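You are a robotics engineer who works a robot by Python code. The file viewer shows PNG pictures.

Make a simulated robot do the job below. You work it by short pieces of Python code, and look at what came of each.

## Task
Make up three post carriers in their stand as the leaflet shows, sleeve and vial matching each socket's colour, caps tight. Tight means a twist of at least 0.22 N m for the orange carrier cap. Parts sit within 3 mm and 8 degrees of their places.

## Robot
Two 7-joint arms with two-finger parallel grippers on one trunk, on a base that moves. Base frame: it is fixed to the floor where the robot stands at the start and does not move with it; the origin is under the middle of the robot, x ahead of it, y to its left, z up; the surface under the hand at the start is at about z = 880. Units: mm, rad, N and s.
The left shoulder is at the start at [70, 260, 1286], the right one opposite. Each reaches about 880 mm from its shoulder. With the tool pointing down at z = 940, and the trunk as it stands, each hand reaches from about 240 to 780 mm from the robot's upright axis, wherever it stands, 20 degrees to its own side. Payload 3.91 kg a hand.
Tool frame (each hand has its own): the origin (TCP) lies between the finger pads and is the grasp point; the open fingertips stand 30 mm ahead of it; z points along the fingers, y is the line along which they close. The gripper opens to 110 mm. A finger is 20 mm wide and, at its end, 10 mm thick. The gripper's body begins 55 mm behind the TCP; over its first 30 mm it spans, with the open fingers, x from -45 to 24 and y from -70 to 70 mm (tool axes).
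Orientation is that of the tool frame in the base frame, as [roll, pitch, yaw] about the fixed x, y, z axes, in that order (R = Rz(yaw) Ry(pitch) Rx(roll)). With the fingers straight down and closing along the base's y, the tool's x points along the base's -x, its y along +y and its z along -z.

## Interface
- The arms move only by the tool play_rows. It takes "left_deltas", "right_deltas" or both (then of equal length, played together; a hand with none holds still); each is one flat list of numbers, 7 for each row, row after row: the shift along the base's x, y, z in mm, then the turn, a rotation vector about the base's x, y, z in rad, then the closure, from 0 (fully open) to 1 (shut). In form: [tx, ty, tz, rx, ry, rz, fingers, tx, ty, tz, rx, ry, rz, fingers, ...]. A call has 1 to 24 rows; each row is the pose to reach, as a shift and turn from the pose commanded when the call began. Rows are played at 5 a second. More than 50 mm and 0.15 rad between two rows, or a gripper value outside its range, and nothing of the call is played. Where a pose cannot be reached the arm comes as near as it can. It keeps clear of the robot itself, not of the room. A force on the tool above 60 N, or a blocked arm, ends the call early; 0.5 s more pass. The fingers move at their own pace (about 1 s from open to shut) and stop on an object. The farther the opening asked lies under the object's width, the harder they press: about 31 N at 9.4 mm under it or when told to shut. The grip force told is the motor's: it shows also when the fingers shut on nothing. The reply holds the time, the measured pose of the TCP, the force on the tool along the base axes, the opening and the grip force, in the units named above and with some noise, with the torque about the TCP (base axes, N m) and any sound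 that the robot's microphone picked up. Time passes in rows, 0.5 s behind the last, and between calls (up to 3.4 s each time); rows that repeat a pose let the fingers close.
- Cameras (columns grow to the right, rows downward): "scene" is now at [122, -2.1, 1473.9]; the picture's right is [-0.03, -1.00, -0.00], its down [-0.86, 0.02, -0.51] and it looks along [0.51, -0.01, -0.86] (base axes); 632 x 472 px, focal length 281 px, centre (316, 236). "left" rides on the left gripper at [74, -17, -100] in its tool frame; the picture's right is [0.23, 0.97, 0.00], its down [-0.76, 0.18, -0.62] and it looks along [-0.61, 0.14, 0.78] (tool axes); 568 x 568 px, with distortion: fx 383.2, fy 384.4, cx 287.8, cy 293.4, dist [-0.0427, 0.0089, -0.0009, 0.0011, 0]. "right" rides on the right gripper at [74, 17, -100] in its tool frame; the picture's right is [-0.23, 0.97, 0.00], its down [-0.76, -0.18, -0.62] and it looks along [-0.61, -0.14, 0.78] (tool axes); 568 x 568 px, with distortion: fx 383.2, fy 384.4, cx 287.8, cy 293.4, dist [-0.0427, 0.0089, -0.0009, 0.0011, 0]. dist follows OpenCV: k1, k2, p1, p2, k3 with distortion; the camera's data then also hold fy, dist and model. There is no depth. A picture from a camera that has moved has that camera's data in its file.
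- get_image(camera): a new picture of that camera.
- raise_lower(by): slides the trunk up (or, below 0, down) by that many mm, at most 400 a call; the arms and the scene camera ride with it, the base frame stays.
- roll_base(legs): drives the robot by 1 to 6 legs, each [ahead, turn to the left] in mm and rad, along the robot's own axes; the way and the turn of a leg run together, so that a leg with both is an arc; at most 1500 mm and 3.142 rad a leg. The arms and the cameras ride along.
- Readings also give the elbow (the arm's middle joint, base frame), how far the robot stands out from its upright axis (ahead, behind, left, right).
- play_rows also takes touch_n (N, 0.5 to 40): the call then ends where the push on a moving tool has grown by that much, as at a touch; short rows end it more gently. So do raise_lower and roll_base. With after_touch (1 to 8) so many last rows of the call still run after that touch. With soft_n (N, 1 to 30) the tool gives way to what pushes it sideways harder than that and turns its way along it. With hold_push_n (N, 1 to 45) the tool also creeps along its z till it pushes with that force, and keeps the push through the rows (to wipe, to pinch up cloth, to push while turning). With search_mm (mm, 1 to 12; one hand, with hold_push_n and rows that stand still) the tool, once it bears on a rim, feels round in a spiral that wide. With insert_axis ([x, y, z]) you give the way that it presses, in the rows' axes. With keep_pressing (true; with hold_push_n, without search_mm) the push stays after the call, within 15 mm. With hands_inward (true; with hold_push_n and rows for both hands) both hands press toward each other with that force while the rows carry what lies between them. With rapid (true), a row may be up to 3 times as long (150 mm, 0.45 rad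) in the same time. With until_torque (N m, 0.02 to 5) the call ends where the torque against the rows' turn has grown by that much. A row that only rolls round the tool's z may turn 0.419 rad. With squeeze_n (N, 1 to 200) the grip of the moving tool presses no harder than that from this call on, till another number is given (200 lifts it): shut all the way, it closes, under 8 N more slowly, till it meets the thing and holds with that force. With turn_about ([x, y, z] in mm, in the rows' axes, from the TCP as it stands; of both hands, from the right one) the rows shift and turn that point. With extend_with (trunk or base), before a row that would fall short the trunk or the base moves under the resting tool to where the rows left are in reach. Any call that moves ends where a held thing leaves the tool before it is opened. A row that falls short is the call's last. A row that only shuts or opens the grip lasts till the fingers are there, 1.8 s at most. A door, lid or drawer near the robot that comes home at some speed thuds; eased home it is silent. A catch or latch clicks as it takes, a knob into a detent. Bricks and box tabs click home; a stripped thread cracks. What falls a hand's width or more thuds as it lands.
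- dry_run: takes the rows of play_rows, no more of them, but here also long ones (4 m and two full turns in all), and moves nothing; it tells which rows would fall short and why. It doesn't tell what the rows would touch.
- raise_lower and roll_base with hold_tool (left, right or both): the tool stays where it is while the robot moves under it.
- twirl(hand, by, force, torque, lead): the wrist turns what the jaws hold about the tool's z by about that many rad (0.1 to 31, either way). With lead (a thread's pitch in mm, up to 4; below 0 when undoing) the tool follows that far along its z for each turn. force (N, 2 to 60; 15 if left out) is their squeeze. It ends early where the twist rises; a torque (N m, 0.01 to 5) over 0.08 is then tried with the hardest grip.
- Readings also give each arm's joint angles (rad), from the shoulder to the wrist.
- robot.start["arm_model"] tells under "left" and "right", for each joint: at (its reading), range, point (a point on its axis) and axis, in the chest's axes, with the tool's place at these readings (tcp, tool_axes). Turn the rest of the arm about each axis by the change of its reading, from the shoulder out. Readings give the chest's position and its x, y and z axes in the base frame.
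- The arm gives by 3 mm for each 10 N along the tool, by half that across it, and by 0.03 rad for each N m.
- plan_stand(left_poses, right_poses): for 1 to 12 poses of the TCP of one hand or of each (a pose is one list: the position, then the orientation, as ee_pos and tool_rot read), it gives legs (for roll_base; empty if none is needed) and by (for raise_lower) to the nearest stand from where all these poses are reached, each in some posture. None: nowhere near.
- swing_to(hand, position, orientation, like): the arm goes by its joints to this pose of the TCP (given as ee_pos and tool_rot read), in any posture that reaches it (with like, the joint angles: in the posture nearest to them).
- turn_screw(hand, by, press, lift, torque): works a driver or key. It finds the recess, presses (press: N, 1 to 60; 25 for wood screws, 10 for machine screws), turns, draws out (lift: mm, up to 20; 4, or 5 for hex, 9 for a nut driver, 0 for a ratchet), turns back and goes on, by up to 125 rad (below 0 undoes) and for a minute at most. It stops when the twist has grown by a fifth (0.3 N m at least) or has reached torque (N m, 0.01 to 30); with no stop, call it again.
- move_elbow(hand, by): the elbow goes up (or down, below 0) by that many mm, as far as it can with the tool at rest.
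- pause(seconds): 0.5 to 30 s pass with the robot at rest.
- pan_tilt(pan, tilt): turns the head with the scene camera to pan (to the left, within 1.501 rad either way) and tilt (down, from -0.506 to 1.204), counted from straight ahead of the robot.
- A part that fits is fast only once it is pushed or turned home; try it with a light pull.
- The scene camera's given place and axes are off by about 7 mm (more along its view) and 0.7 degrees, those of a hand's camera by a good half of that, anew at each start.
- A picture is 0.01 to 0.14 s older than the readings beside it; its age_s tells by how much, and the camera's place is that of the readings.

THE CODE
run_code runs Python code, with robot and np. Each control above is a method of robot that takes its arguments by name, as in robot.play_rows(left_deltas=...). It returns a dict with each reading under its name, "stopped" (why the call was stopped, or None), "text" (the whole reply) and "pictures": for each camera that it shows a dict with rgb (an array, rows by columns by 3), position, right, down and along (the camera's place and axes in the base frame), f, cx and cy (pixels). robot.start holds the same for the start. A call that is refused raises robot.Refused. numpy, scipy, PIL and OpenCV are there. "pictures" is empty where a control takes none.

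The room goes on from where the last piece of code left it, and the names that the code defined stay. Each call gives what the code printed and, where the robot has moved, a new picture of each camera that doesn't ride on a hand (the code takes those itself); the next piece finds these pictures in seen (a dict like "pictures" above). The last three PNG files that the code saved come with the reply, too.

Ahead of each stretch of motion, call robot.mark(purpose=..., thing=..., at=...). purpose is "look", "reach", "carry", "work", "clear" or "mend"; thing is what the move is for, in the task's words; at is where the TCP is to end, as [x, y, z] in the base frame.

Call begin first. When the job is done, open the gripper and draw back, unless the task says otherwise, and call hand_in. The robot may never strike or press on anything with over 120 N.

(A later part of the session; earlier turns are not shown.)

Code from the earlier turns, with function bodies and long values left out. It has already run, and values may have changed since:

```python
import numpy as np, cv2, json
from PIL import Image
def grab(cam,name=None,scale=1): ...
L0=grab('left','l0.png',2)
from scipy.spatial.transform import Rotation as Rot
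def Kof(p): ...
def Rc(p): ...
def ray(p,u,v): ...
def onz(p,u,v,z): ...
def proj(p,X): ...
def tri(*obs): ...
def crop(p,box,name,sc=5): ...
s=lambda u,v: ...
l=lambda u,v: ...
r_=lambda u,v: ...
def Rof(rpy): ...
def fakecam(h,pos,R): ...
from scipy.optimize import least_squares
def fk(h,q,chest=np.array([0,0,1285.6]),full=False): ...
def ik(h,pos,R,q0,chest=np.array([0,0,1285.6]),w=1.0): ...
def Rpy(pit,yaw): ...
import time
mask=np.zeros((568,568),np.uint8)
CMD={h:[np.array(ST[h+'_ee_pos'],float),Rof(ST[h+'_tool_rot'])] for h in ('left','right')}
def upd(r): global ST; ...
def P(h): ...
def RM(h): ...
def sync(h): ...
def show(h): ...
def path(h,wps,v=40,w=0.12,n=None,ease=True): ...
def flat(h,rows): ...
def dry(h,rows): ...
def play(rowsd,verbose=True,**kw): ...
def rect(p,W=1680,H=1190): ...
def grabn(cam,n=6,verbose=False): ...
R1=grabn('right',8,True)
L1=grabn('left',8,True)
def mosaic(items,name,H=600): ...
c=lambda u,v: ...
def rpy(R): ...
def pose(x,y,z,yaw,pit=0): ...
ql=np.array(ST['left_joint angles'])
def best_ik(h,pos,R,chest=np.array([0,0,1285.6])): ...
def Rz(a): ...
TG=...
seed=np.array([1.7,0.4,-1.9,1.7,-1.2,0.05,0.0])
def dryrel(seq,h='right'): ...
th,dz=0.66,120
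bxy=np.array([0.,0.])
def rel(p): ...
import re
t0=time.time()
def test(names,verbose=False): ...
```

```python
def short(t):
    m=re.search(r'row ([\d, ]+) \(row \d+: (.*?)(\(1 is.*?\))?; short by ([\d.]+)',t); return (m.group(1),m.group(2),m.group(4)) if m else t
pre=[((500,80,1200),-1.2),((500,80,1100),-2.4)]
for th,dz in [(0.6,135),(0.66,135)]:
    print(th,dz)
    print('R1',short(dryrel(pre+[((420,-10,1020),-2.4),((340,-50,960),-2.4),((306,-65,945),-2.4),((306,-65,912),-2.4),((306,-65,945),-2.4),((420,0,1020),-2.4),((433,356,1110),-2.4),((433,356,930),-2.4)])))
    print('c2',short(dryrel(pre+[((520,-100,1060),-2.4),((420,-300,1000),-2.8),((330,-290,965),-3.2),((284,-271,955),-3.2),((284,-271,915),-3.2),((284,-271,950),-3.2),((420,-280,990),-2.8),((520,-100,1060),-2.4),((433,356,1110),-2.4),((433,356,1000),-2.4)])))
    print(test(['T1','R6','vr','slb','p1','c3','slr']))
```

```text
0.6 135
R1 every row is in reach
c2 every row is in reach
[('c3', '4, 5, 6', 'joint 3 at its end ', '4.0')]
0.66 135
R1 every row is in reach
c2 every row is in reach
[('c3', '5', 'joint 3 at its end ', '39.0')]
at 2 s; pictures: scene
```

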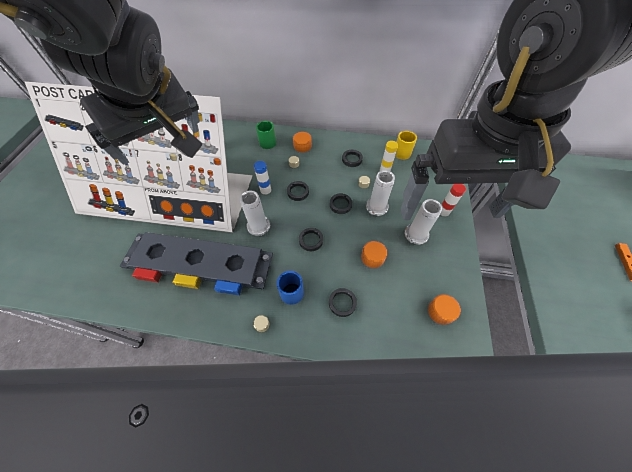

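```python
th,dz=0.66,135
SOC=np.array([(397,170),(414,262),(431,353.)])
G=np.array([[x+dx,y+dy,z] for x,y in SOC for z in (895,960,1040,1075) for dx,dy in ((25,25),(-25,-25))])
rng=np.random.default_rng(1); res=[]
for i in range(60000):
    az=rng.uniform(-1.15,-0.55); dep=rng.uniform(-0.3,1.1); roll=rng.choice([0,np.pi/2,np.pi,-np.pi/2])+rng.uniform(-.4,.4)
    pos=rng.uniform([60,400,990],[290,620,1160])
    if np.linalg.norm(pos[:2]-SOC[2])<235: continue
    R=Rpy(-(np.pi/2-dep),az)@Rz(roll)
    pc=fakecam('left',pos,R); uv=proj(pc,G)
    ok=(uv>0).all(1)&(uv<567).all(1); ui=np.clip(uv,0,567).astype(int); ok&=mask[ui[:,1],ui[:,0]]>0
    if ok.mean()<0.99: continue
    v=np.r_[SOC[1],915]-pc['position']; el=np.degrees(np.arctan2(-v[2],np.linalg.norm(v[:2])))
    if el>30: continue
    res.append((np.linalg.norm(v),el,np.degrees(np.arctan2(v[1],v[0])),pos,R,az,dep,roll))
res.sort(key=lambda x:x[0]); print(len(res))
c=0; cand=[]
for d,el,a,pos,R,az,dep,roll in res[:120]:
    Rr=Rz(-th)@R; pr=rel(pos)
    rv=Rot.from_matrix(Rr@CMD['left'][1].T).as_rotvec(); q=ql.copy()
    for f in np.linspace(0,1,7)[1:]:
        q,ep,er=ik('left',CMD['left'][0]+f*(pr-CMD['left'][0]),Rot.from_rotvec(rv*f).as_matrix()@CMD['left'][1],q)
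    if ep<1.5:
        print(c,int(d),int(el),int(a),pos.round(),np.round([az,dep,roll],2),'rot',round(np.linalg.norm(rv),2),q); c+=1; cand.append((pos,R))
        if c>14:break
```

```text
5950
0 410 25 -38 [ 208.  439. 1017.] [-0.58  0.01  3.4 ] rot 2.17 [ 0.79  0.94 -1.94  1.59  0.65  0.66 -2.41]
1 412 24 -34 [ 191.  415. 1016.] [-0.6  -0.05  3.37] rot 2.24 [ 0.73  0.94 -1.94  1.6   0.7   0.71 -2.41]
2 415 13 -44 [233. 483. 992.] [-1.09 -0.12 -1.83] rot 2.06 [ 0.69  0.54 -1.55  0.66  0.76  1.69 -2.98]
3 418 17 -42 [ 231.  480. 1015.] [-1.09  0.06 -1.56] rot 1.93 [ 0.91  0.63 -2.11  0.85  1.19  1.31 -2.98]
4 419 16 -37 [ 206.  453. 1015.] [-1.03 -0.16 -1.77] rot 2.07 [ 0.72  0.7  -1.8   1.01  0.99  1.38 -2.98]
5 419 10 -58 [231. 493. 998.] [-0.68 -0.06  1.83] rot 3.1 [ 0.49  0.82 -1.13  1.24 -0.19  1.06 -1.21]
6 420 23 -32 [ 188.  414. 1027.] [-0.63 -0.21  3.51] rot 2.3 [ 0.61  0.89 -1.81  1.51  0.82  0.87 -2.46]
7 424 28 -34 [ 198.  415. 1055.] [-0.58 -0.11  3.34] rot 2.31 [ 0.78  0.97 -1.97  1.7   0.75  0.67 -2.37]
8 425 18 -31 [ 168.  413. 1000.] [-0.56 -0.22  3.41] rot 2.37 [ 0.49  0.86 -1.75  1.43  0.91  0.9  -2.34]
9 425 16 -55 [ 219.  479. 1020.] [-0.62  0.28  1.64] rot 3.14 [ 0.85  1.04 -1.69  1.65  0.08  0.56 -0.78]
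10 426 22 -51 [ 235.  486. 1013.] [-0.79 -0.09  3.17] rot 2.32 [ 0.67  0.82 -1.49  1.21  0.24  1.16 -2.23]
11 427 20 -40 [ 200.  452. 1012.] [-0.56 -0.21  3.21] rot 2.46 [ 0.51  0.85 -1.61  1.37  0.79  0.94 -2.09]
12 427 14 -46 [240. 506. 999.] [-1.05 -0.13 -1.85] rot 2.06 [ 0.69  0.51 -1.45  0.57  0.68  1.75 -2.98]
13 428 29 -41 [ 214.  459. 1041.] [-0.61  0.08  3.44] rot 2.09 [ 0.93  1.   -1.98  1.64  0.53  0.64 -2.43]
14 428 15 -44 [ 227.  489. 1010.] [-1.14 -0.12 -1.77] rot 2.09 [ 0.71  0.57 -1.56  0.71  0.79  1.71 -2.98]
at 2 s; pictures: none, as the robot has not moved
```

```python
tgt=np.array([425,-235,1150.])
wps=[((365,-205,1180),Rpy(-0.0,-1.0),0),((400,-222,1165),Rpy(-0.1,-2.0),0),(tgt,Rpy(-0.3,-3.0),0)]
rows=path('right',wps,w=0.14,n=24)
print(max(Rot.from_matrix(b[1]@a[1].T).magnitude() for a,b in zip(rows,rows[1:])),dry('right',rows))
print(proj(fakecam('right',tgt,Rpy(-0.3,-3.0)),[(0,0,880),(150,0,880),(196,0,880),(473,-257,990),(473,-257,890),(300,0,0)]))
```

```text
0.13347925758766127 every row is in reach
[[156.23 316.61]
 [116.47 259.11]
 [100.35 235.62]
 [303.9  -52.72]
 [289.31 -97.44]
 [162.18 -63.56]]
at 2 s; pictures: scene
```

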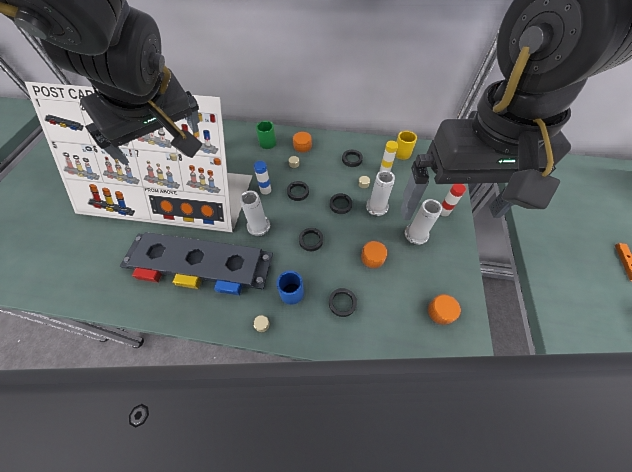

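```python
wps=[((365,-205,1180),Rpy(-0.08,-1.1),0),((398,-222,1165),Rpy(-0.18,-2.2),0),(tgt,Rpy(-0.28,-3.3),0)]
rows=path('right',wps,w=0.14,n=24)
print(max(Rot.from_matrix(b[1]@a[1].T).magnitude() for a,b in zip(rows,rows[1:])),dry('right',rows))
robot.mark(purpose='reach',thing='first carrier tube',at=[473,-257,975])
r=play({'right':rows})
R2=grabn('right',4); S2=grabn('scene',4)
crop(R2,(0,0,568,400),'a.png',3); crop(S2,(200,90,560,360),'b.png',4)
print(RM('right').T@(R2['position']-P('right')))
```

```text
0.1461950460383188 right hand would fall short: row 23, 24 (row 23: joint 3, 7 at its end (1 is at the shoulder); short by 3.0 mm and 3.107 rad; another posture of the arm reaches the last pose; with extend_with the robot looks for a place from which the rows are in reach)
right pos [ 426.3 -236.7 1148.8] cmd [ 425. -235. 1150.] yaw 2.977 z [-0.273, 0.048, -0.961] F [0.2, 0.4, -0.3] T [0.03, -0.01, -0.05] w 110.1 gf 0.1 q [2.15, 0.59, -2.03, 2.02, -1.27, 0.66, -0.03] stopped None
[  72.06   17.25 -100.15]
at 8 s; pictures: scene, a.png, b.png
```

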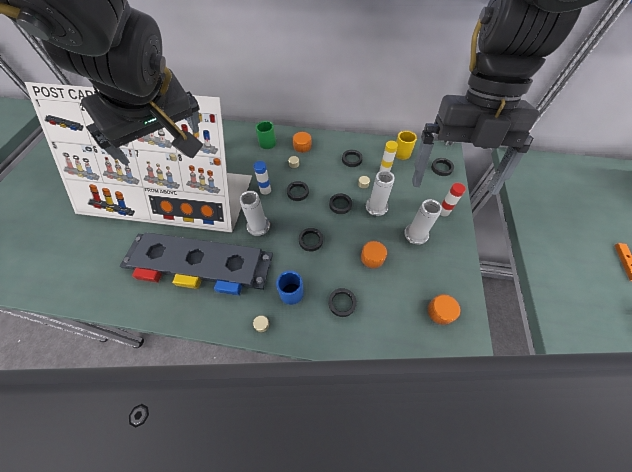

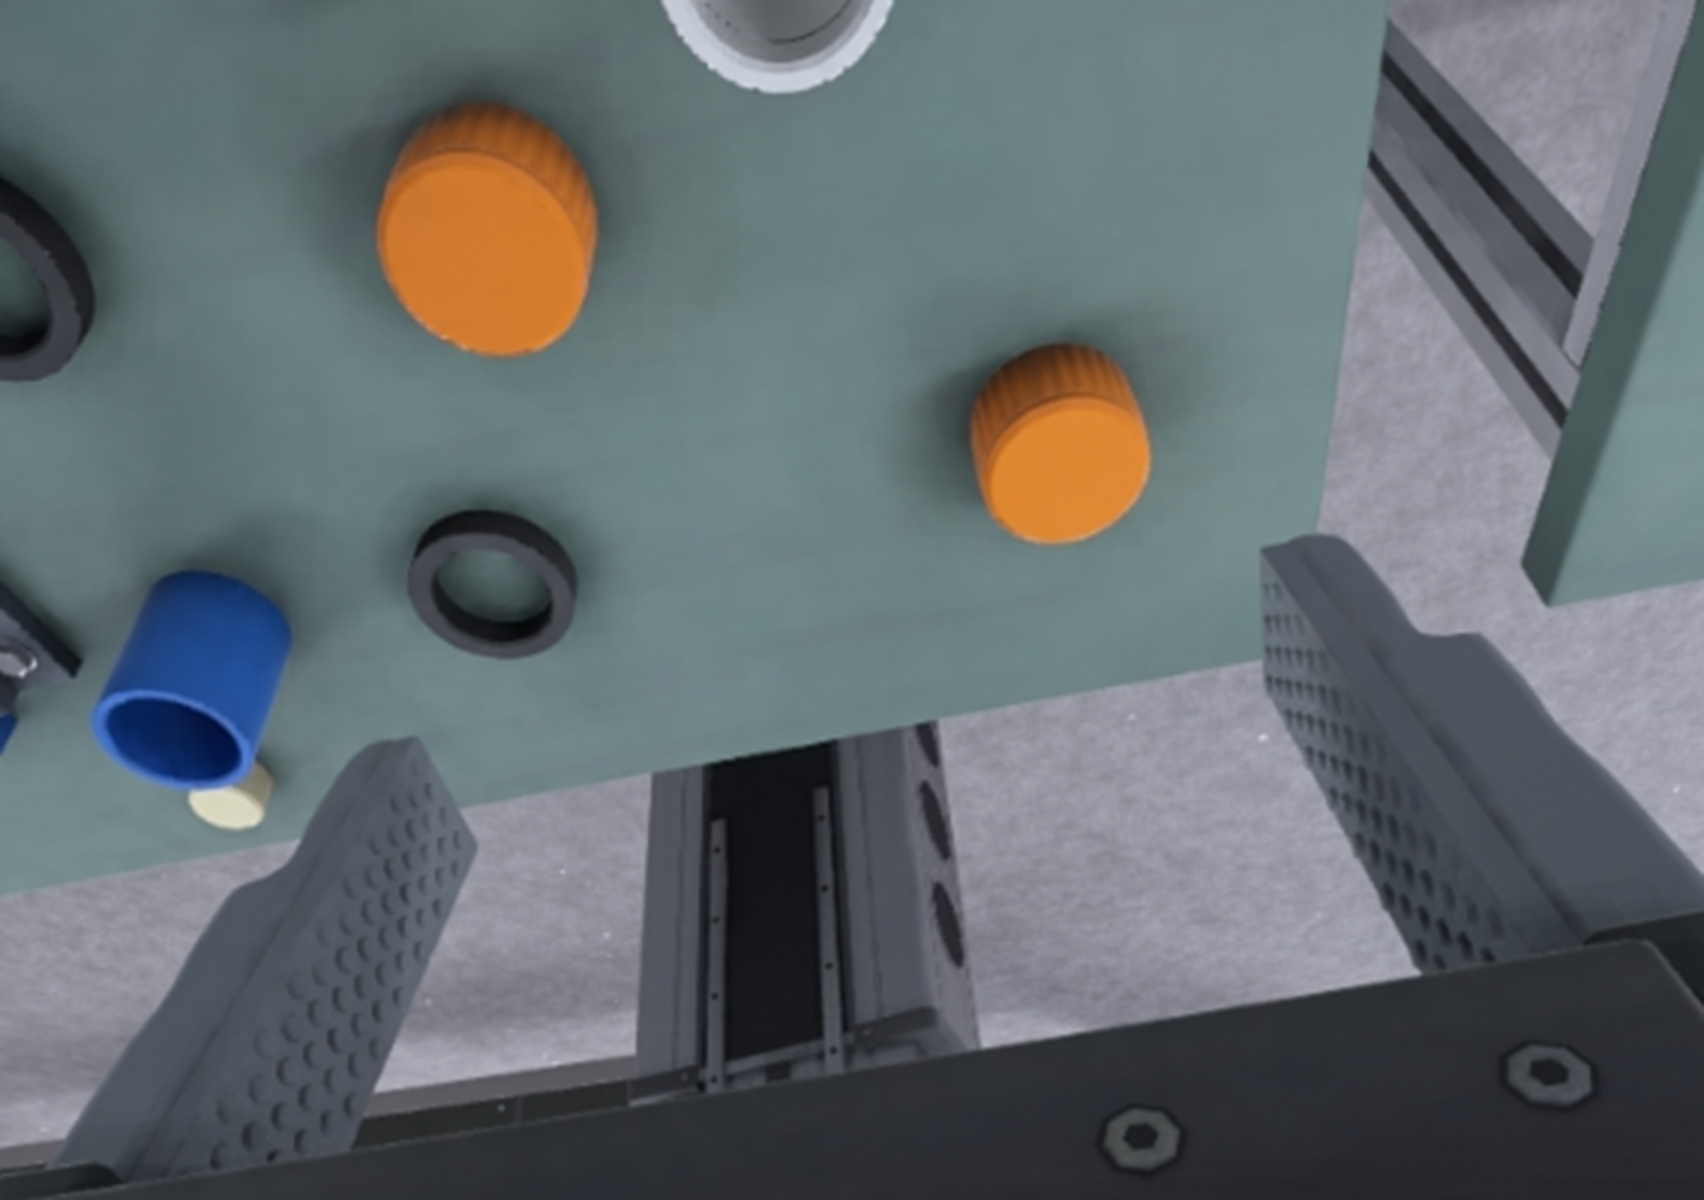

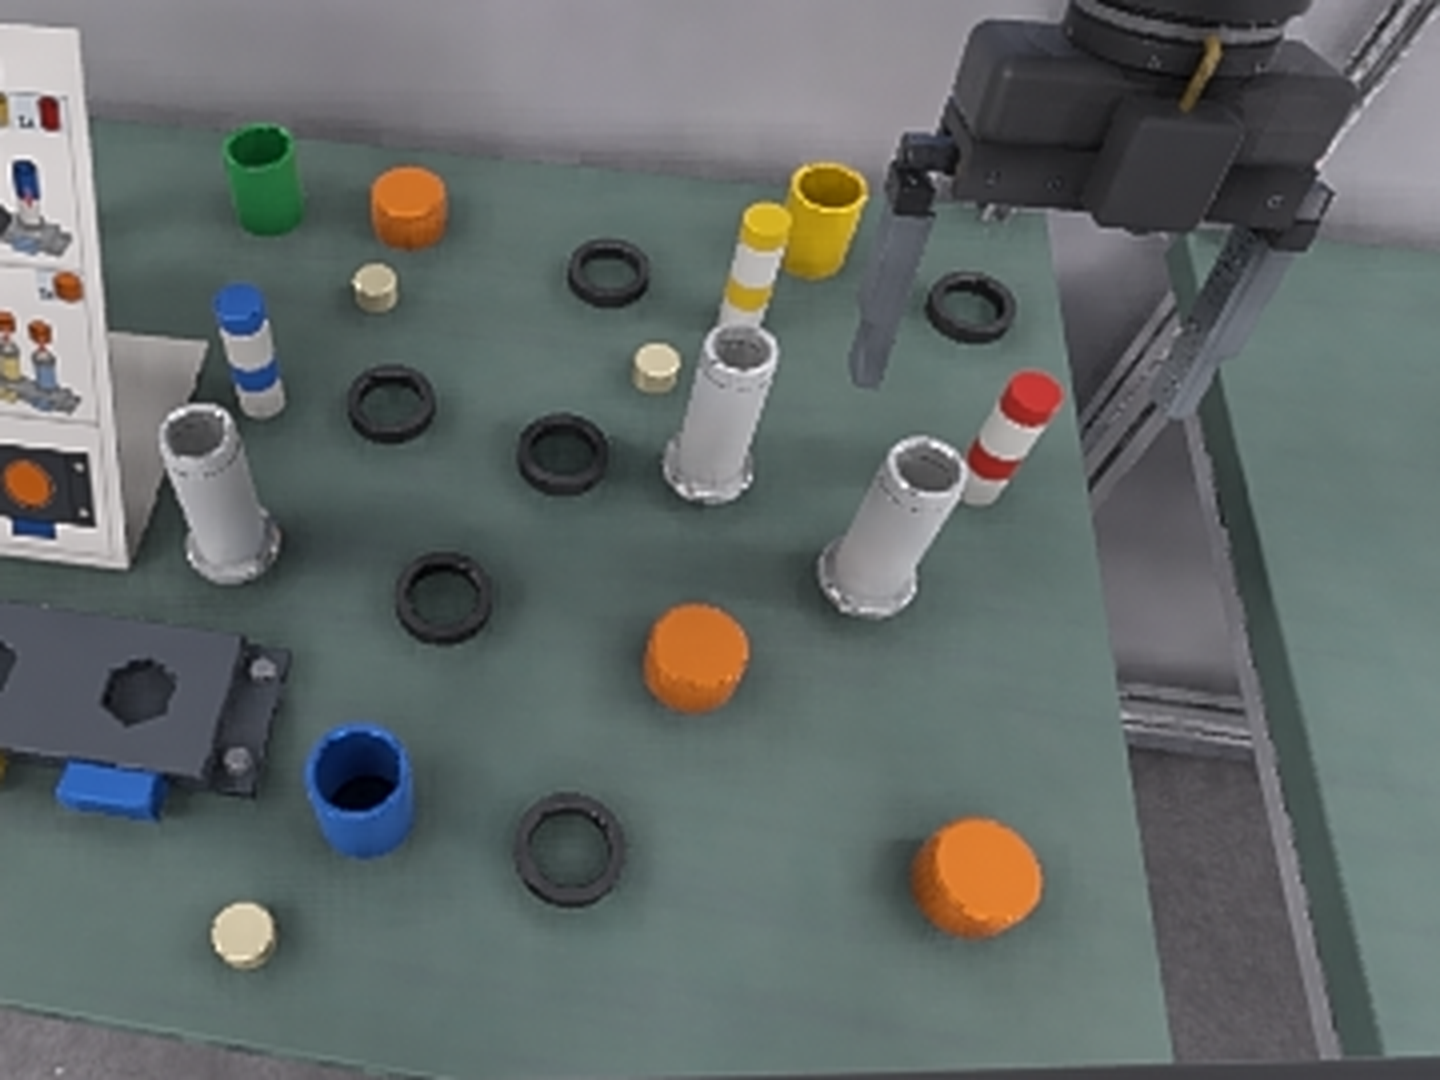

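```python
def flat(h,rows):
    out=[]; prev=np.zeros(3)
    for p,R,c in rows:
        rv=Rot.from_matrix(R@CMD[h][1].T).as_rotvec(); a=np.linalg.norm(rv)
        if a>1e-6:
            cands=[rv/a*(a+2*np.pi*k) for k in (-1,0,1)]; rv=min(cands,key=lambda v:np.linalg.norm(v-prev))
        prev=rv; out+=[*(p-CMD[h][0]),*rv,float(np.clip(c,0,1))]
    return [float(x) for x in out]
o,d1=ray(R2,650/3,800/3); o,d2=ray(R2,905/3,800/3); o,d3=ray(R2,948/3,800/3)
for xf in (100,50,0,-50,-100,-150,-200):
    print(xf,[(o+d*(xf-o[0])/d[0]).round().tolist() for d in (d1,d2,d3)])
crop(L1,(0,0,568,400),'a.png',3)
Image.fromarray(S2['rgb']).resize((1580,1180),Image.LANCZOS).save('b.png')
```

```text
100 [[100.0, 0.0, 810.0], [100.0, -146.0, 864.0], [100.0, -168.0, 872.0]]
50 [[50.0, 33.0, 760.0], [50.0, -131.0, 821.0], [50.0, -155.0, 830.0]]
0 [[0.0, 65.0, 711.0], [0.0, -117.0, 778.0], [0.0, -143.0, 788.0]]
-50 [[-50.0, 97.0, 661.0], [-50.0, -102.0, 735.0], [-50.0, -131.0, 746.0]]
-100 [[-100.0, 129.0, 612.0], [-100.0, -87.0, 692.0], [-100.0, -119.0, 704.0]]
-150 [[-150.0, 162.0, 562.0], [-150.0, -72.0, 649.0], [-150.0, -107.0, 661.0]]
-200 [[-200.0, 194.0, 512.0], [-200.0, -58.0, 606.0], [-200.0, -94.0, 619.0]]
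at 8 s; pictures: a.png, b.png
```

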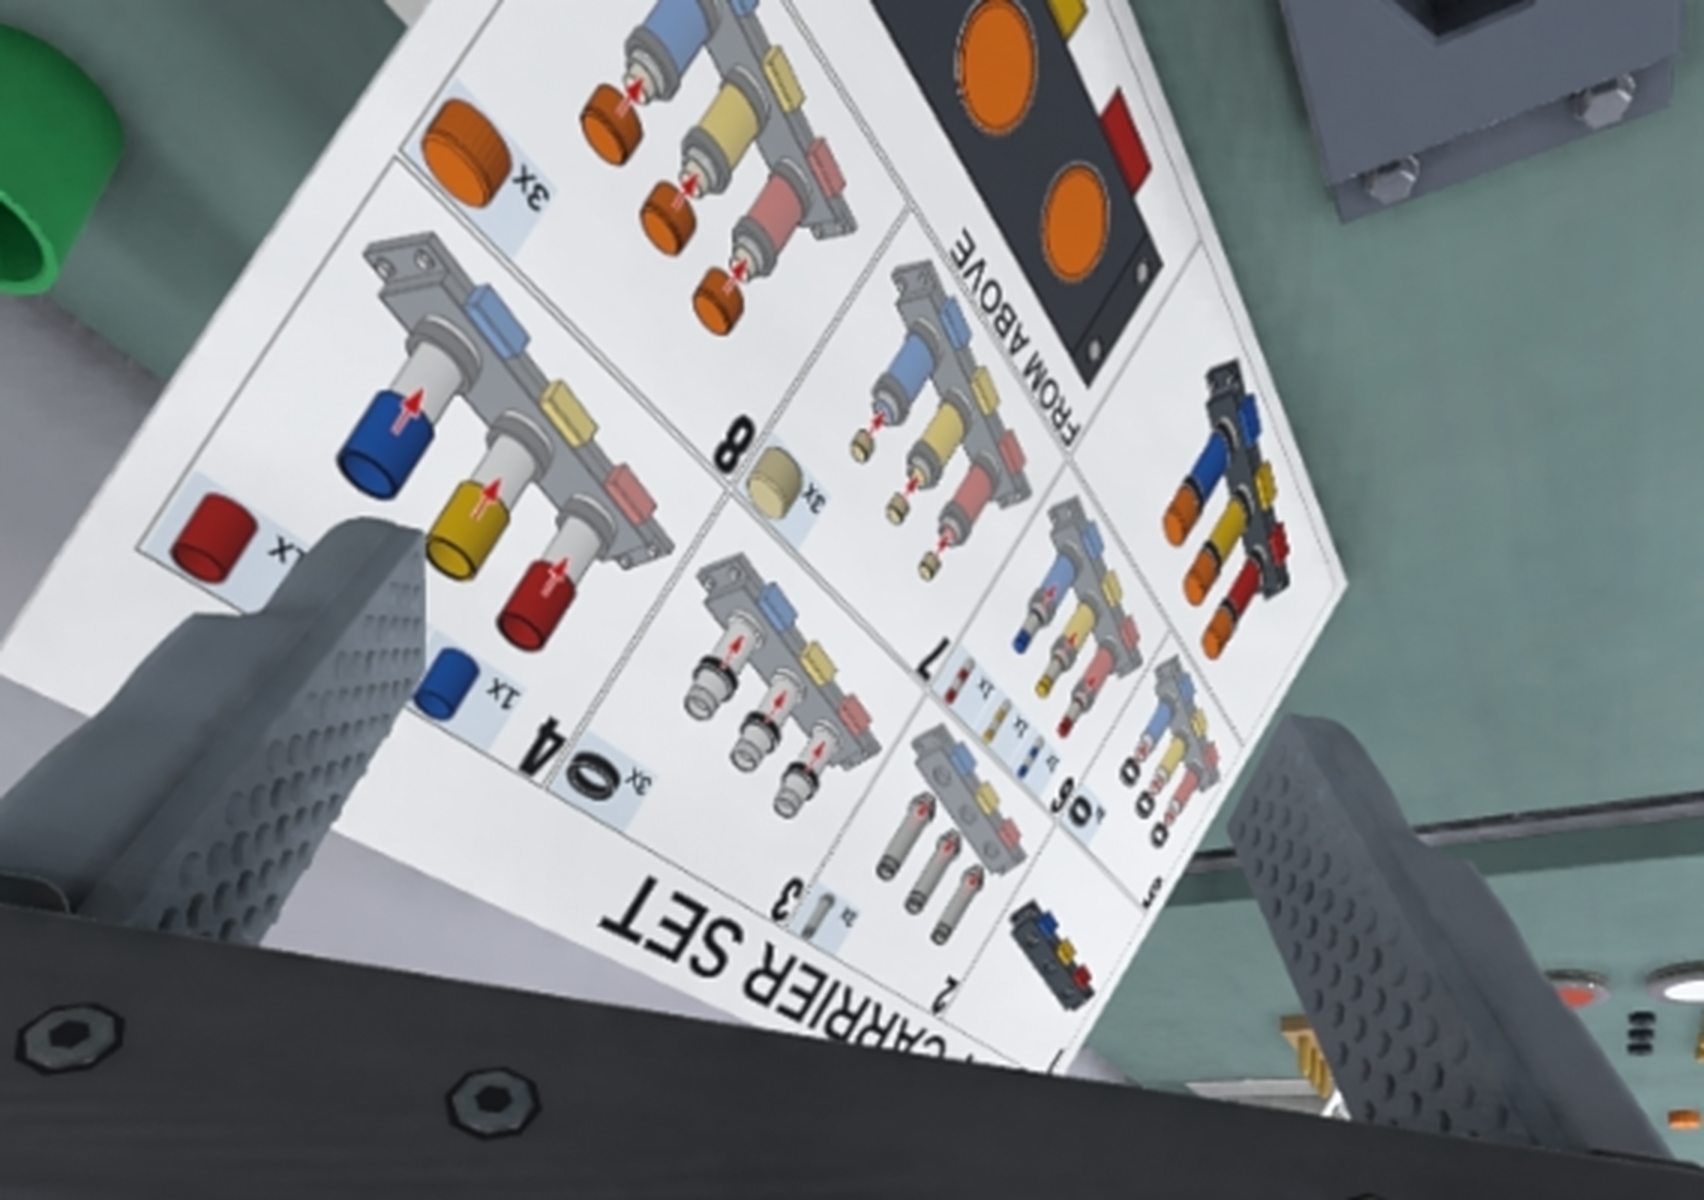

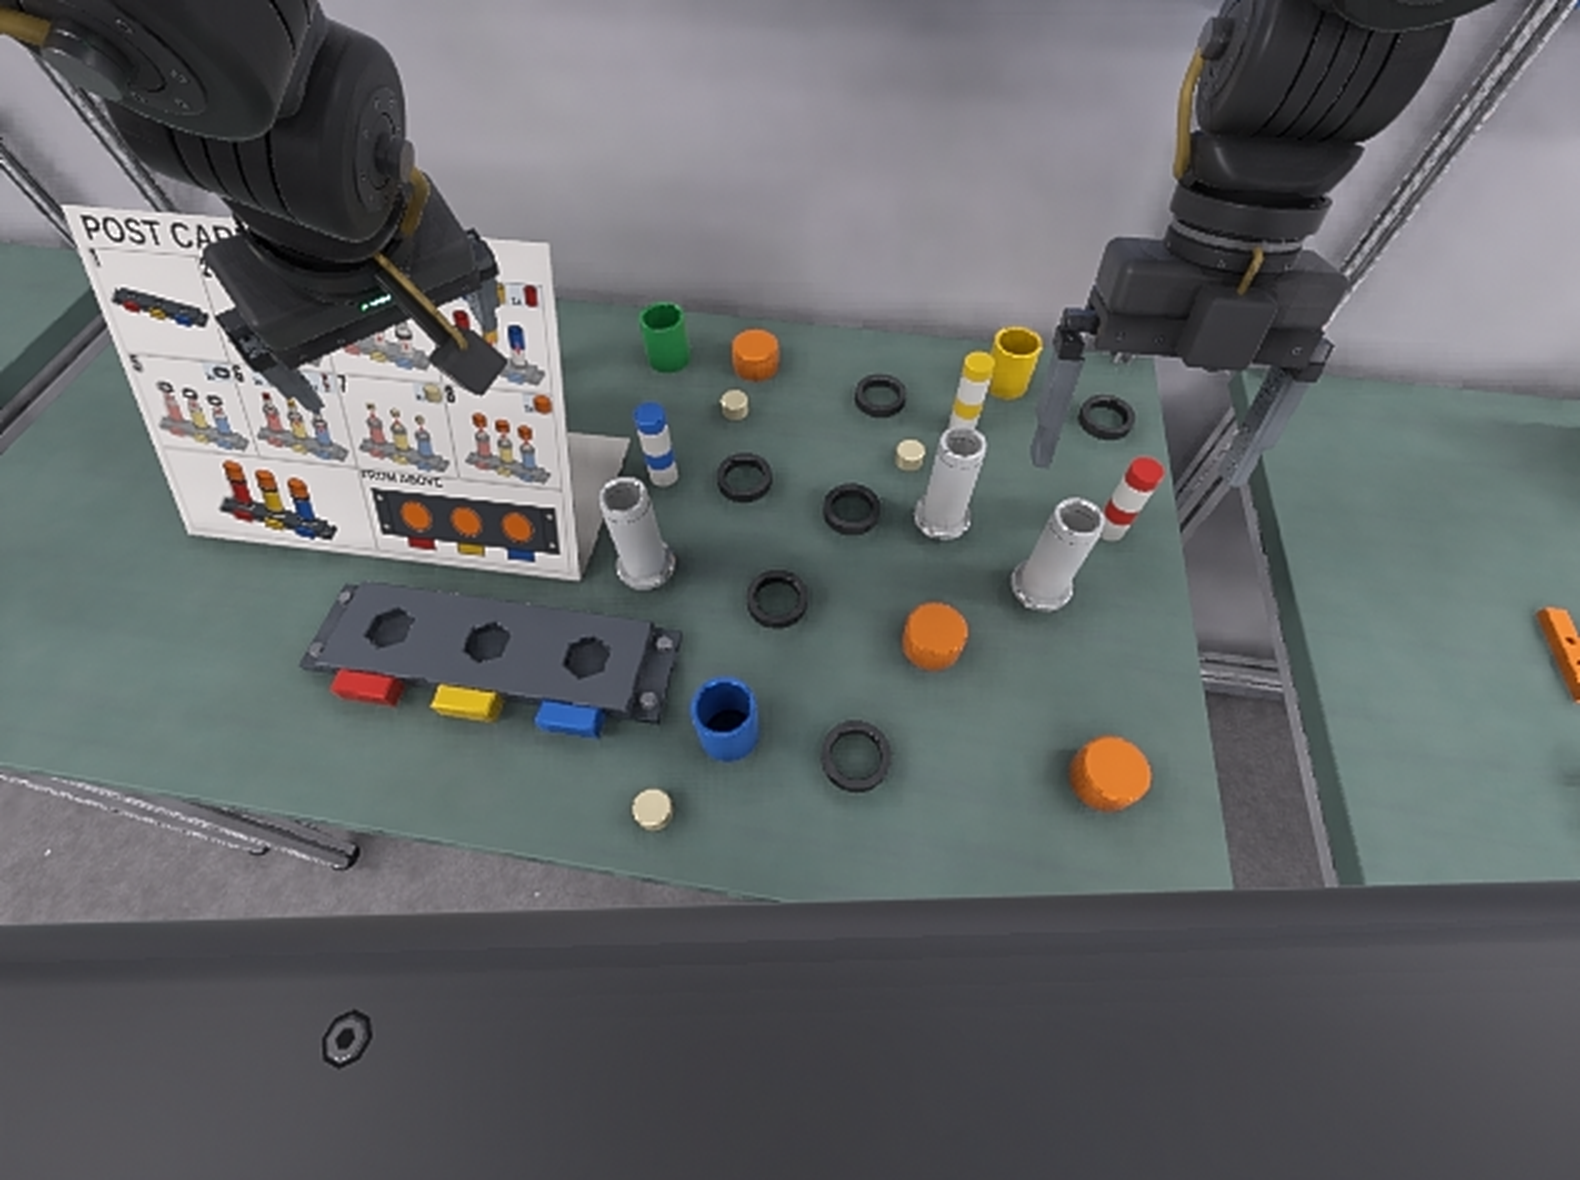

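```python
from scipy.ndimage import map_coordinates, gaussian_filter1d
PR={'z0':np.array([880.]),
 'ring':np.array([27.5,21,10.]),'sleeve':np.array([24,21,58.]),'cap':np.array([25,30.]),'plug':np.array([14,18.]),
 'vial':np.array([13,90,14,14.]),'tube':np.array([20,15.5,112,19,25.5,10,14.]),
 'stand':np.array([414,262,905,1.385,93,21.6]),
 'c_left':np.zeros(6),'c_right':np.zeros(6),'c_scene':np.zeros(6)}
TY={}
def addobj(n,t,x,y): TY[n]=t; PR[n]=np.array([x,y],float); ZB[n]=None
ZB={}
for n_,t,x,y in [('T1','tube',473,-257),('T2','tube',566,-171),('T3','tube',508,130),('R1','ring',306,-65),('R2','ring',462,0),('R3','ring',570,-79),('R4','ring',619,33),('R5','ring',737,-123),('R6','ring',683,-374),
 ('slb','sleeve',333,45),('sly','sleeve',757,-273),('slg','sleeve',806,127),('vb','vial',630,121),('vy','vial',694,-213),('vr','vial',546,-350),('p1','plug',265,104),('p2','plug',720,46),('p3','plug',639,-146),('c1','cap',414,-145),('c2','cap',284,-271),('c3','cap',798,21)]: addobj(n_,t,x,y)
VIEW={}
def addview(name,p,cam):
    p['cam']=cam; p['name']=name; VIEW[name]=p; PR['v_'+name]=np.zeros(6); p['f32']=cv2.GaussianBlur(p['rgb'].astype(np.float32),(0,0),0.5); p['R0']=Rc(p); return p
def camof(p,pr=None):
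    pr=pr or PR; c=pr['c_'+p['cam']]+pr.get('v_'+p.get('name',''),0); R0_=p['R0'] if 'R0' in p else Rc(p)
    return p['position']+R0_@c[:3], R0_@Rot.from_rotvec(c[3:]*1e-3).as_matrix()
def cproj(p,X,pr=None,cam=None):
    o,R=cam or camof(p,pr); c=(np.atleast_2d(X)-o)@R; x=c[:,0]/c[:,2]; y=c[:,1]/c[:,2]
    if 'dist' in p:
        k1,k2,p1,p2,k3=p['dist']; r2=np.minimum(x*x+y*y,2.); f=1+k1*r2+k2*r2*r2
        x,y=x*f+2*p1*x*y+p2*(r2+2*x*x), y*f+p1*(r2+2*y*y)+2*p2*x*y
    return np.stack([p['f']*x+p['cx'],p.get('fy',p['f'])*y+p['cy']],1)
def cal(p):
    o,R=camof(p); q={k:v for k,v in p.items()}; q.update(position=o,right=R[:,0],down=R[:,1],along=R[:,2]); return q
def zbase(n,pr):
    if len(pr[n])>2: return pr[n][2]
    return pr['z0'][0]
# a feature: (kind, function pr->(r,za,zb)); kinds: full, far, near, side
def feats(n):
    t=TY[n]
    if t=='ring': return [('far',lambda d:(d[0],d[2])),('near',lambda d:(d[0],0)),('nearin',lambda d:(d[1],d[2])),('farin',lambda d:(d[1],0,d[2]))]
    if t=='sleeve': return [('far',lambda d:(d[0],d[2])),('near',lambda d:(d[0],0)),('side',lambda d:(d[0],3,d[2]-3)),('nearin',lambda d:(d[1],d[2]))]
    if t in('cap','plug'): return [('far',lambda d:(d[0],d[1])),('near',lambda d:(d[0],0)),('side',lambda d:(d[0],3,d[1]-3))]
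    if t=='vial': return [('far',lambda d:(d[2],d[1])),('near',lambda d:(d[0],0)),('side',lambda d:(d[0],3,d[1]-d[3]-8))]
    if t=='tube': return [('far',lambda d:(d[3],d[2])),('full',lambda d:(d[1],d[2])),('side',lambda d:(d[0],30,d[2]-22)),('near',lambda d:(d[4],d[5]))]
def solids(n,pr):
    t=TY[n]; d=pr[t]
    if t=='ring': return [(d[0],0,d[2])]
    if t=='sleeve': return [(d[0],0,d[2])]
    if t in('cap','plug'): return [(d[0],0,d[1])]
    if t=='vial': return [(d[2],0,d[1])]
    if t=='tube': return [(d[0],0,d[2]),(d[4],d[5],d[6])]
def hidden(o,X,xy,r,za,zb):
    D=o-X; dz=np.where(abs(D[:,2])<1e-6,1e-6,D[:,2]); t1=(za-X[:,2])/dz; t2=(zb-X[:,2])/dz
    lo=np.clip(np.minimum(t1,t2),0.0,1); hi=np.clip(np.maximum(t1,t2),0,1)
    w=X[:,:2]-xy; tt=-(w*D[:,:2]).sum(1)/(D[:,:2]**2).sum(1); tt=np.clip(tt,lo,hi)
    return (hi>lo+1e-4)&(np.linalg.norm(w+tt[:,None]*D[:,:2],axis=1)<r)
def hexpts(pr,k,u):
    x,y,z,a,sp,R_=pr['stand']; c=np.array([x,y])+(k-1)*sp*np.array([np.cos(a),np.sin(a)])
    i=np.floor(u); f=(u-i)[:,None]; an=a+np.pi/6+i*np.pi/3
    xy=c+R_*((1-f)*np.stack([np.cos(an),np.sin(an)],1)+f*np.stack([np.cos(an+np.pi/3),np.sin(an+np.pi/3)],1))
    return np.c_[xy,np.full(len(u),z)]
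def gen(n,p,N=28):
    """returns list of functions pr->3D points (and a twin a step further along the edge)"""
    o,_=camof(p); out=[]
    if n.startswith('hex'):
        k=int(n[3]); u=np.concatenate([i+np.linspace(.2,.8,5) for i in range(6)])
        return [(lambda pr,e=0,u=u:hexpts(pr,k,u+e*.02),np.ones(len(u),bool))]
    t=TY[n]; xy=PR[n][:2]; v=o[:2]-xy; D=np.linalg.norm(v); a0=np.arctan2(v[1],v[0])
    for kind,fn in feats(n):
        g=fn(PR[t]); r=g[0]; ta=np.arccos(min(1,r/D)) if D>r else 0
        if kind=='side':
            if D<r+25: continue
            m=max(3,int((g[2]-g[1])/5)); ph=np.repeat([a0-ta,a0+ta],m); fr=np.tile(np.linspace(0,1,m),2)
            def F(pr,e=0,ph=ph,fr=fr,fn=fn):
                r,za,zb=fn(pr[t]); return np.c_[pr[n][0]+r*np.cos(ph),pr[n][1]+r*np.sin(ph),zbase(n,pr)+za+fr*(zb-za)+e*.5]
            out.append((F,np.ones(len(ph),bool))); continue
        if kind=='far': ph=a0+np.linspace(ta+.05,2*np.pi-ta-.05,N)
        elif kind=='near':
            if ta<0.5: continue
            ph=a0+np.linspace(-ta+.05,ta-.05,N*2//3)
        elif kind=='full': ph=a0+np.linspace(0,2*np.pi,N*3//2,endpoint=False)
        elif kind=='nearin': ph=a0+np.linspace(-1.1,1.1,N//2)
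        elif kind=='farin': ph=a0+np.pi+np.linspace(-1.0,1.0,N//2)
        def F(pr,e=0,ph=ph,fn=fn):
            g=fn(pr[t]); return np.c_[pr[n][0]+g[0]*np.cos(ph+e*.02),pr[n][1]+g[0]*np.sin(ph+e*.02),np.full(len(ph),zbase(n,pr)+g[1])]
        out.append((F,np.ones(len(ph),bool)))
    return out
def gripmask(cam,w):
    """pixels hidden by the own gripper at opening w"""
    p=fakecam(cam,np.zeros(3),np.eye(3)); p['cam']=cam; m=np.zeros((568,568),np.uint8)
    for sg in (-1,1):
        for (xa,ya,yb,za,zb) in ((11.5,-1,12,-10,32),(13,-1,19,-58,5)):
            B=np.array([[x,sg*(w/2+y),z] for x in(-xa,xa) for y in (ya,yb) for z in (za,zb)])
            cv2.fillConvexPoly(m,cv2.convexHull(cproj(p,B).round().astype(np.int32)),1)
    e=np.array([(0,380),(568,303),(568,568),(0,568)] if cam=='right' else [(0,294),(568,382),(568,568),(0,568)],np.int32); cv2.fillPoly(m,[e],1)
    return m
def edges(p,names,win,thr=4,occ=True):
    o,R=camof(p); H,W=p['rgb'].shape[:2]; obs=[]
    for n in names:
        for F,ok in gen(n,p):
            X=F(PR); uv=cproj(p,X); tg=cproj(p,F(PR,1))-uv; tg/=np.linalg.norm(tg,axis=1)[:,None]+1e-9; nn=np.stack([-tg[:,1],tg[:,0]],1)
            ok=ok&(uv[:,0]>win+1)&(uv[:,0]<W-win-2)&(uv[:,1]>win+1)&(uv[:,1]<H-win-2)&(((X-o)@R)[:,2]>20)
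            if 'mask' in p:
                ui=np.clip(uv,0,[W-1,H-1]).astype(int); ok&=p['mask'][ui[:,1],ui[:,0]]==0
            if occ:
                for m in p.get('objs',TY):
                    if m==n or m not in TY: continue
                    if not n.startswith('hex') and np.linalg.norm(PR[m][:2]-PR[n][:2])<8: 
                        for r,za,zb in solids(m,PR): ok&=~hidden(o,X,PR[m][:2],r-1.0,zbase(m,PR)+za+1,zbase(m,PR)+zb-1)
                        continue
                    for r,za,zb in solids(m,PR): ok&=~hidden(o,X,PR[m][:2],r+1.5,zbase(m,PR)+za,zbase(m,PR)+zb+1)
            if not ok.any(): continue
            sN=np.arange(-win-1,win+1.01,.25); U=uv[:,None]+sN[None,:,None]*nn[:,None]
            pf=np.stack([map_coordinates(p['f32'][...,c],[U[...,1],U[...,0]],order=1,mode='nearest') for c in range(3)],-1)
            gr=gaussian_filter1d(pf,2.,axis=1,order=1,mode='nearest')*4
            lum=gr.mean(-1,keepdims=True); g=np.sqrt((lum[...,0]**2)+2.5*((gr-lum)**2).mean(-1))
            sc=g*np.exp(-.5*(sN/(win*1.0))**2); sc[:,:4]=0; sc[:,-4:]=0
            pk=np.zeros_like(g,bool); pk[:,1:-1]=(g[:,1:-1]>=g[:,:-2])&(g[:,1:-1]>g[:,2:]); sc*=pk
            j=np.clip(sc.argmax(1),1,len(sN)-2); I=np.arange(len(j)); a,b,c=g[I,j-1],g[I,j],g[I,j+1]
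            off=sN[j]+.25*np.clip(.5*(a-c)/np.minimum(a-2*b+c,-1e-6),-1,1); ok&=(sc[I,j]>0)&(b>thr)
            if ok.any(): obs.append((p,n,F,ok,(uv+off[:,None]*nn)[ok],nn[ok]))
    return obs
PRIOR={'c_left':np.r_[[3]*3,[6]*3],'c_right':np.r_[[3]*3,[6]*3],'c_scene':np.r_[[6]*3,[10]*3]}
def fit(vs,free,wins=(6,4,2.5,2),prior={},quiet=False,keep=[]):
    """vs: list of (view,names). free: names or (name,idx list)"""
    fr=[(f,list(range(len(PR[f])))) if isinstance(f,str) else f for f in free]
    start={k:PR[k].copy() for k,_ in fr}
    def unpack(x):
        pr=dict(PR); i=0
        for k,ix in fr: v=PR[k].copy(); v[ix]=x[i:i+len(ix)]; pr[k]=v; i+=len(ix)
        return pr
    for win in wins:
        obs=sum([edges(p,names,win) for p,names in vs],[])+keep
        def res(x):
            pr=unpack(x); cams={}; out=[]
            for p,n,F,ok,uv,nn in obs:
                if p['name'] not in cams: cams[p['name']]=camof(p,pr)
                out.append(((cproj(p,F(pr)[ok],cam=cams[p['name']])-uv)*nn).sum(1))
            r=np.concatenate(out) if out else np.zeros(0); s_=max(.4,win/6); r=np.sign(r)*s_*np.sqrt(np.log1p((r/s_)**2))/.8
            pri=[]
            for k,ix in fr:
                if k in prior: pri.append(((pr[k]-start[k])/prior[k])[ix])
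                elif k in PRIOR: pri.append((pr[k]/PRIOR[k])[ix])
                elif k.startswith('v_'): pri.append((pr[k]/np.r_[[.5]*3,[1.2]*3])[ix])
                else: pri.append(((pr[k]-start[k])/15)[ix])
            return np.r_[r,np.concatenate(pri)]
        x0=np.concatenate([PR[k][ix] for k,ix in fr]); r=least_squares(res,x0,max_nfev=8,x_scale='jac',diff_step=None); PR.update(unpack(r.x))
    sd=np.sqrt(np.diag(np.linalg.pinv(r.jac.T@r.jac))); i=0
    if not quiet:
        for k,ix in fr: print(k,PR[k],'+-',sd[i:i+len(ix)]); i+=len(ix)
        print('n',len(r.fun),'rms',np.sqrt(np.mean(r.fun**2)).round(2))
    return obs
def overlay(p,names,box=None,sc=3,name=None,obs=None):
    H,W=p['rgb'].shape[:2]; box=box or (0,0,W,400 if p['cam']!='scene' else 370)
    im=np.array(Image.fromarray(p['rgb']).crop(box).resize((int((box[2]-box[0])*sc),int((box[3]-box[1])*sc)),Image.BICUBIC))
    T=lambda u:tuple(int(v) for v in np.clip(((u+.5-box[:2])*sc-.5)*16,-1e6,1e6))
    for n in names:
        for F,ok in gen(n,p):
            for u in cproj(p,F(PR)): cv2.circle(im,T(u),24,(255,0,255),-1,cv2.LINE_AA,4)
    for o_ in obs or []:
        if o_[0] is p:
            for u in o_[4]: cv2.circle(im,T(u),16,(0,255,0),-1,cv2.LINE_AA,4)
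    if name: Image.fromarray(im).save(name)
    return im
addview('S2',S2,'scene'); addview('R1',R1,'right'); addview('R2',R2,'right'); addview('L0',L0,'left')
for p in (R1,R2,L0): p['mask']=gripmask(p['cam'],110)
ALL=list(TY)+['hex0','hex1','hex2']
overlay(S2,ALL,(120,110,480,340),4.5,'a.png'); overlay(R1,ALL,None,2.6,'b.png'); overlay(R2,ALL,None,2.6,'c.png')
```

```text
at 8 s; pictures: a.png, b.png, c.png
```

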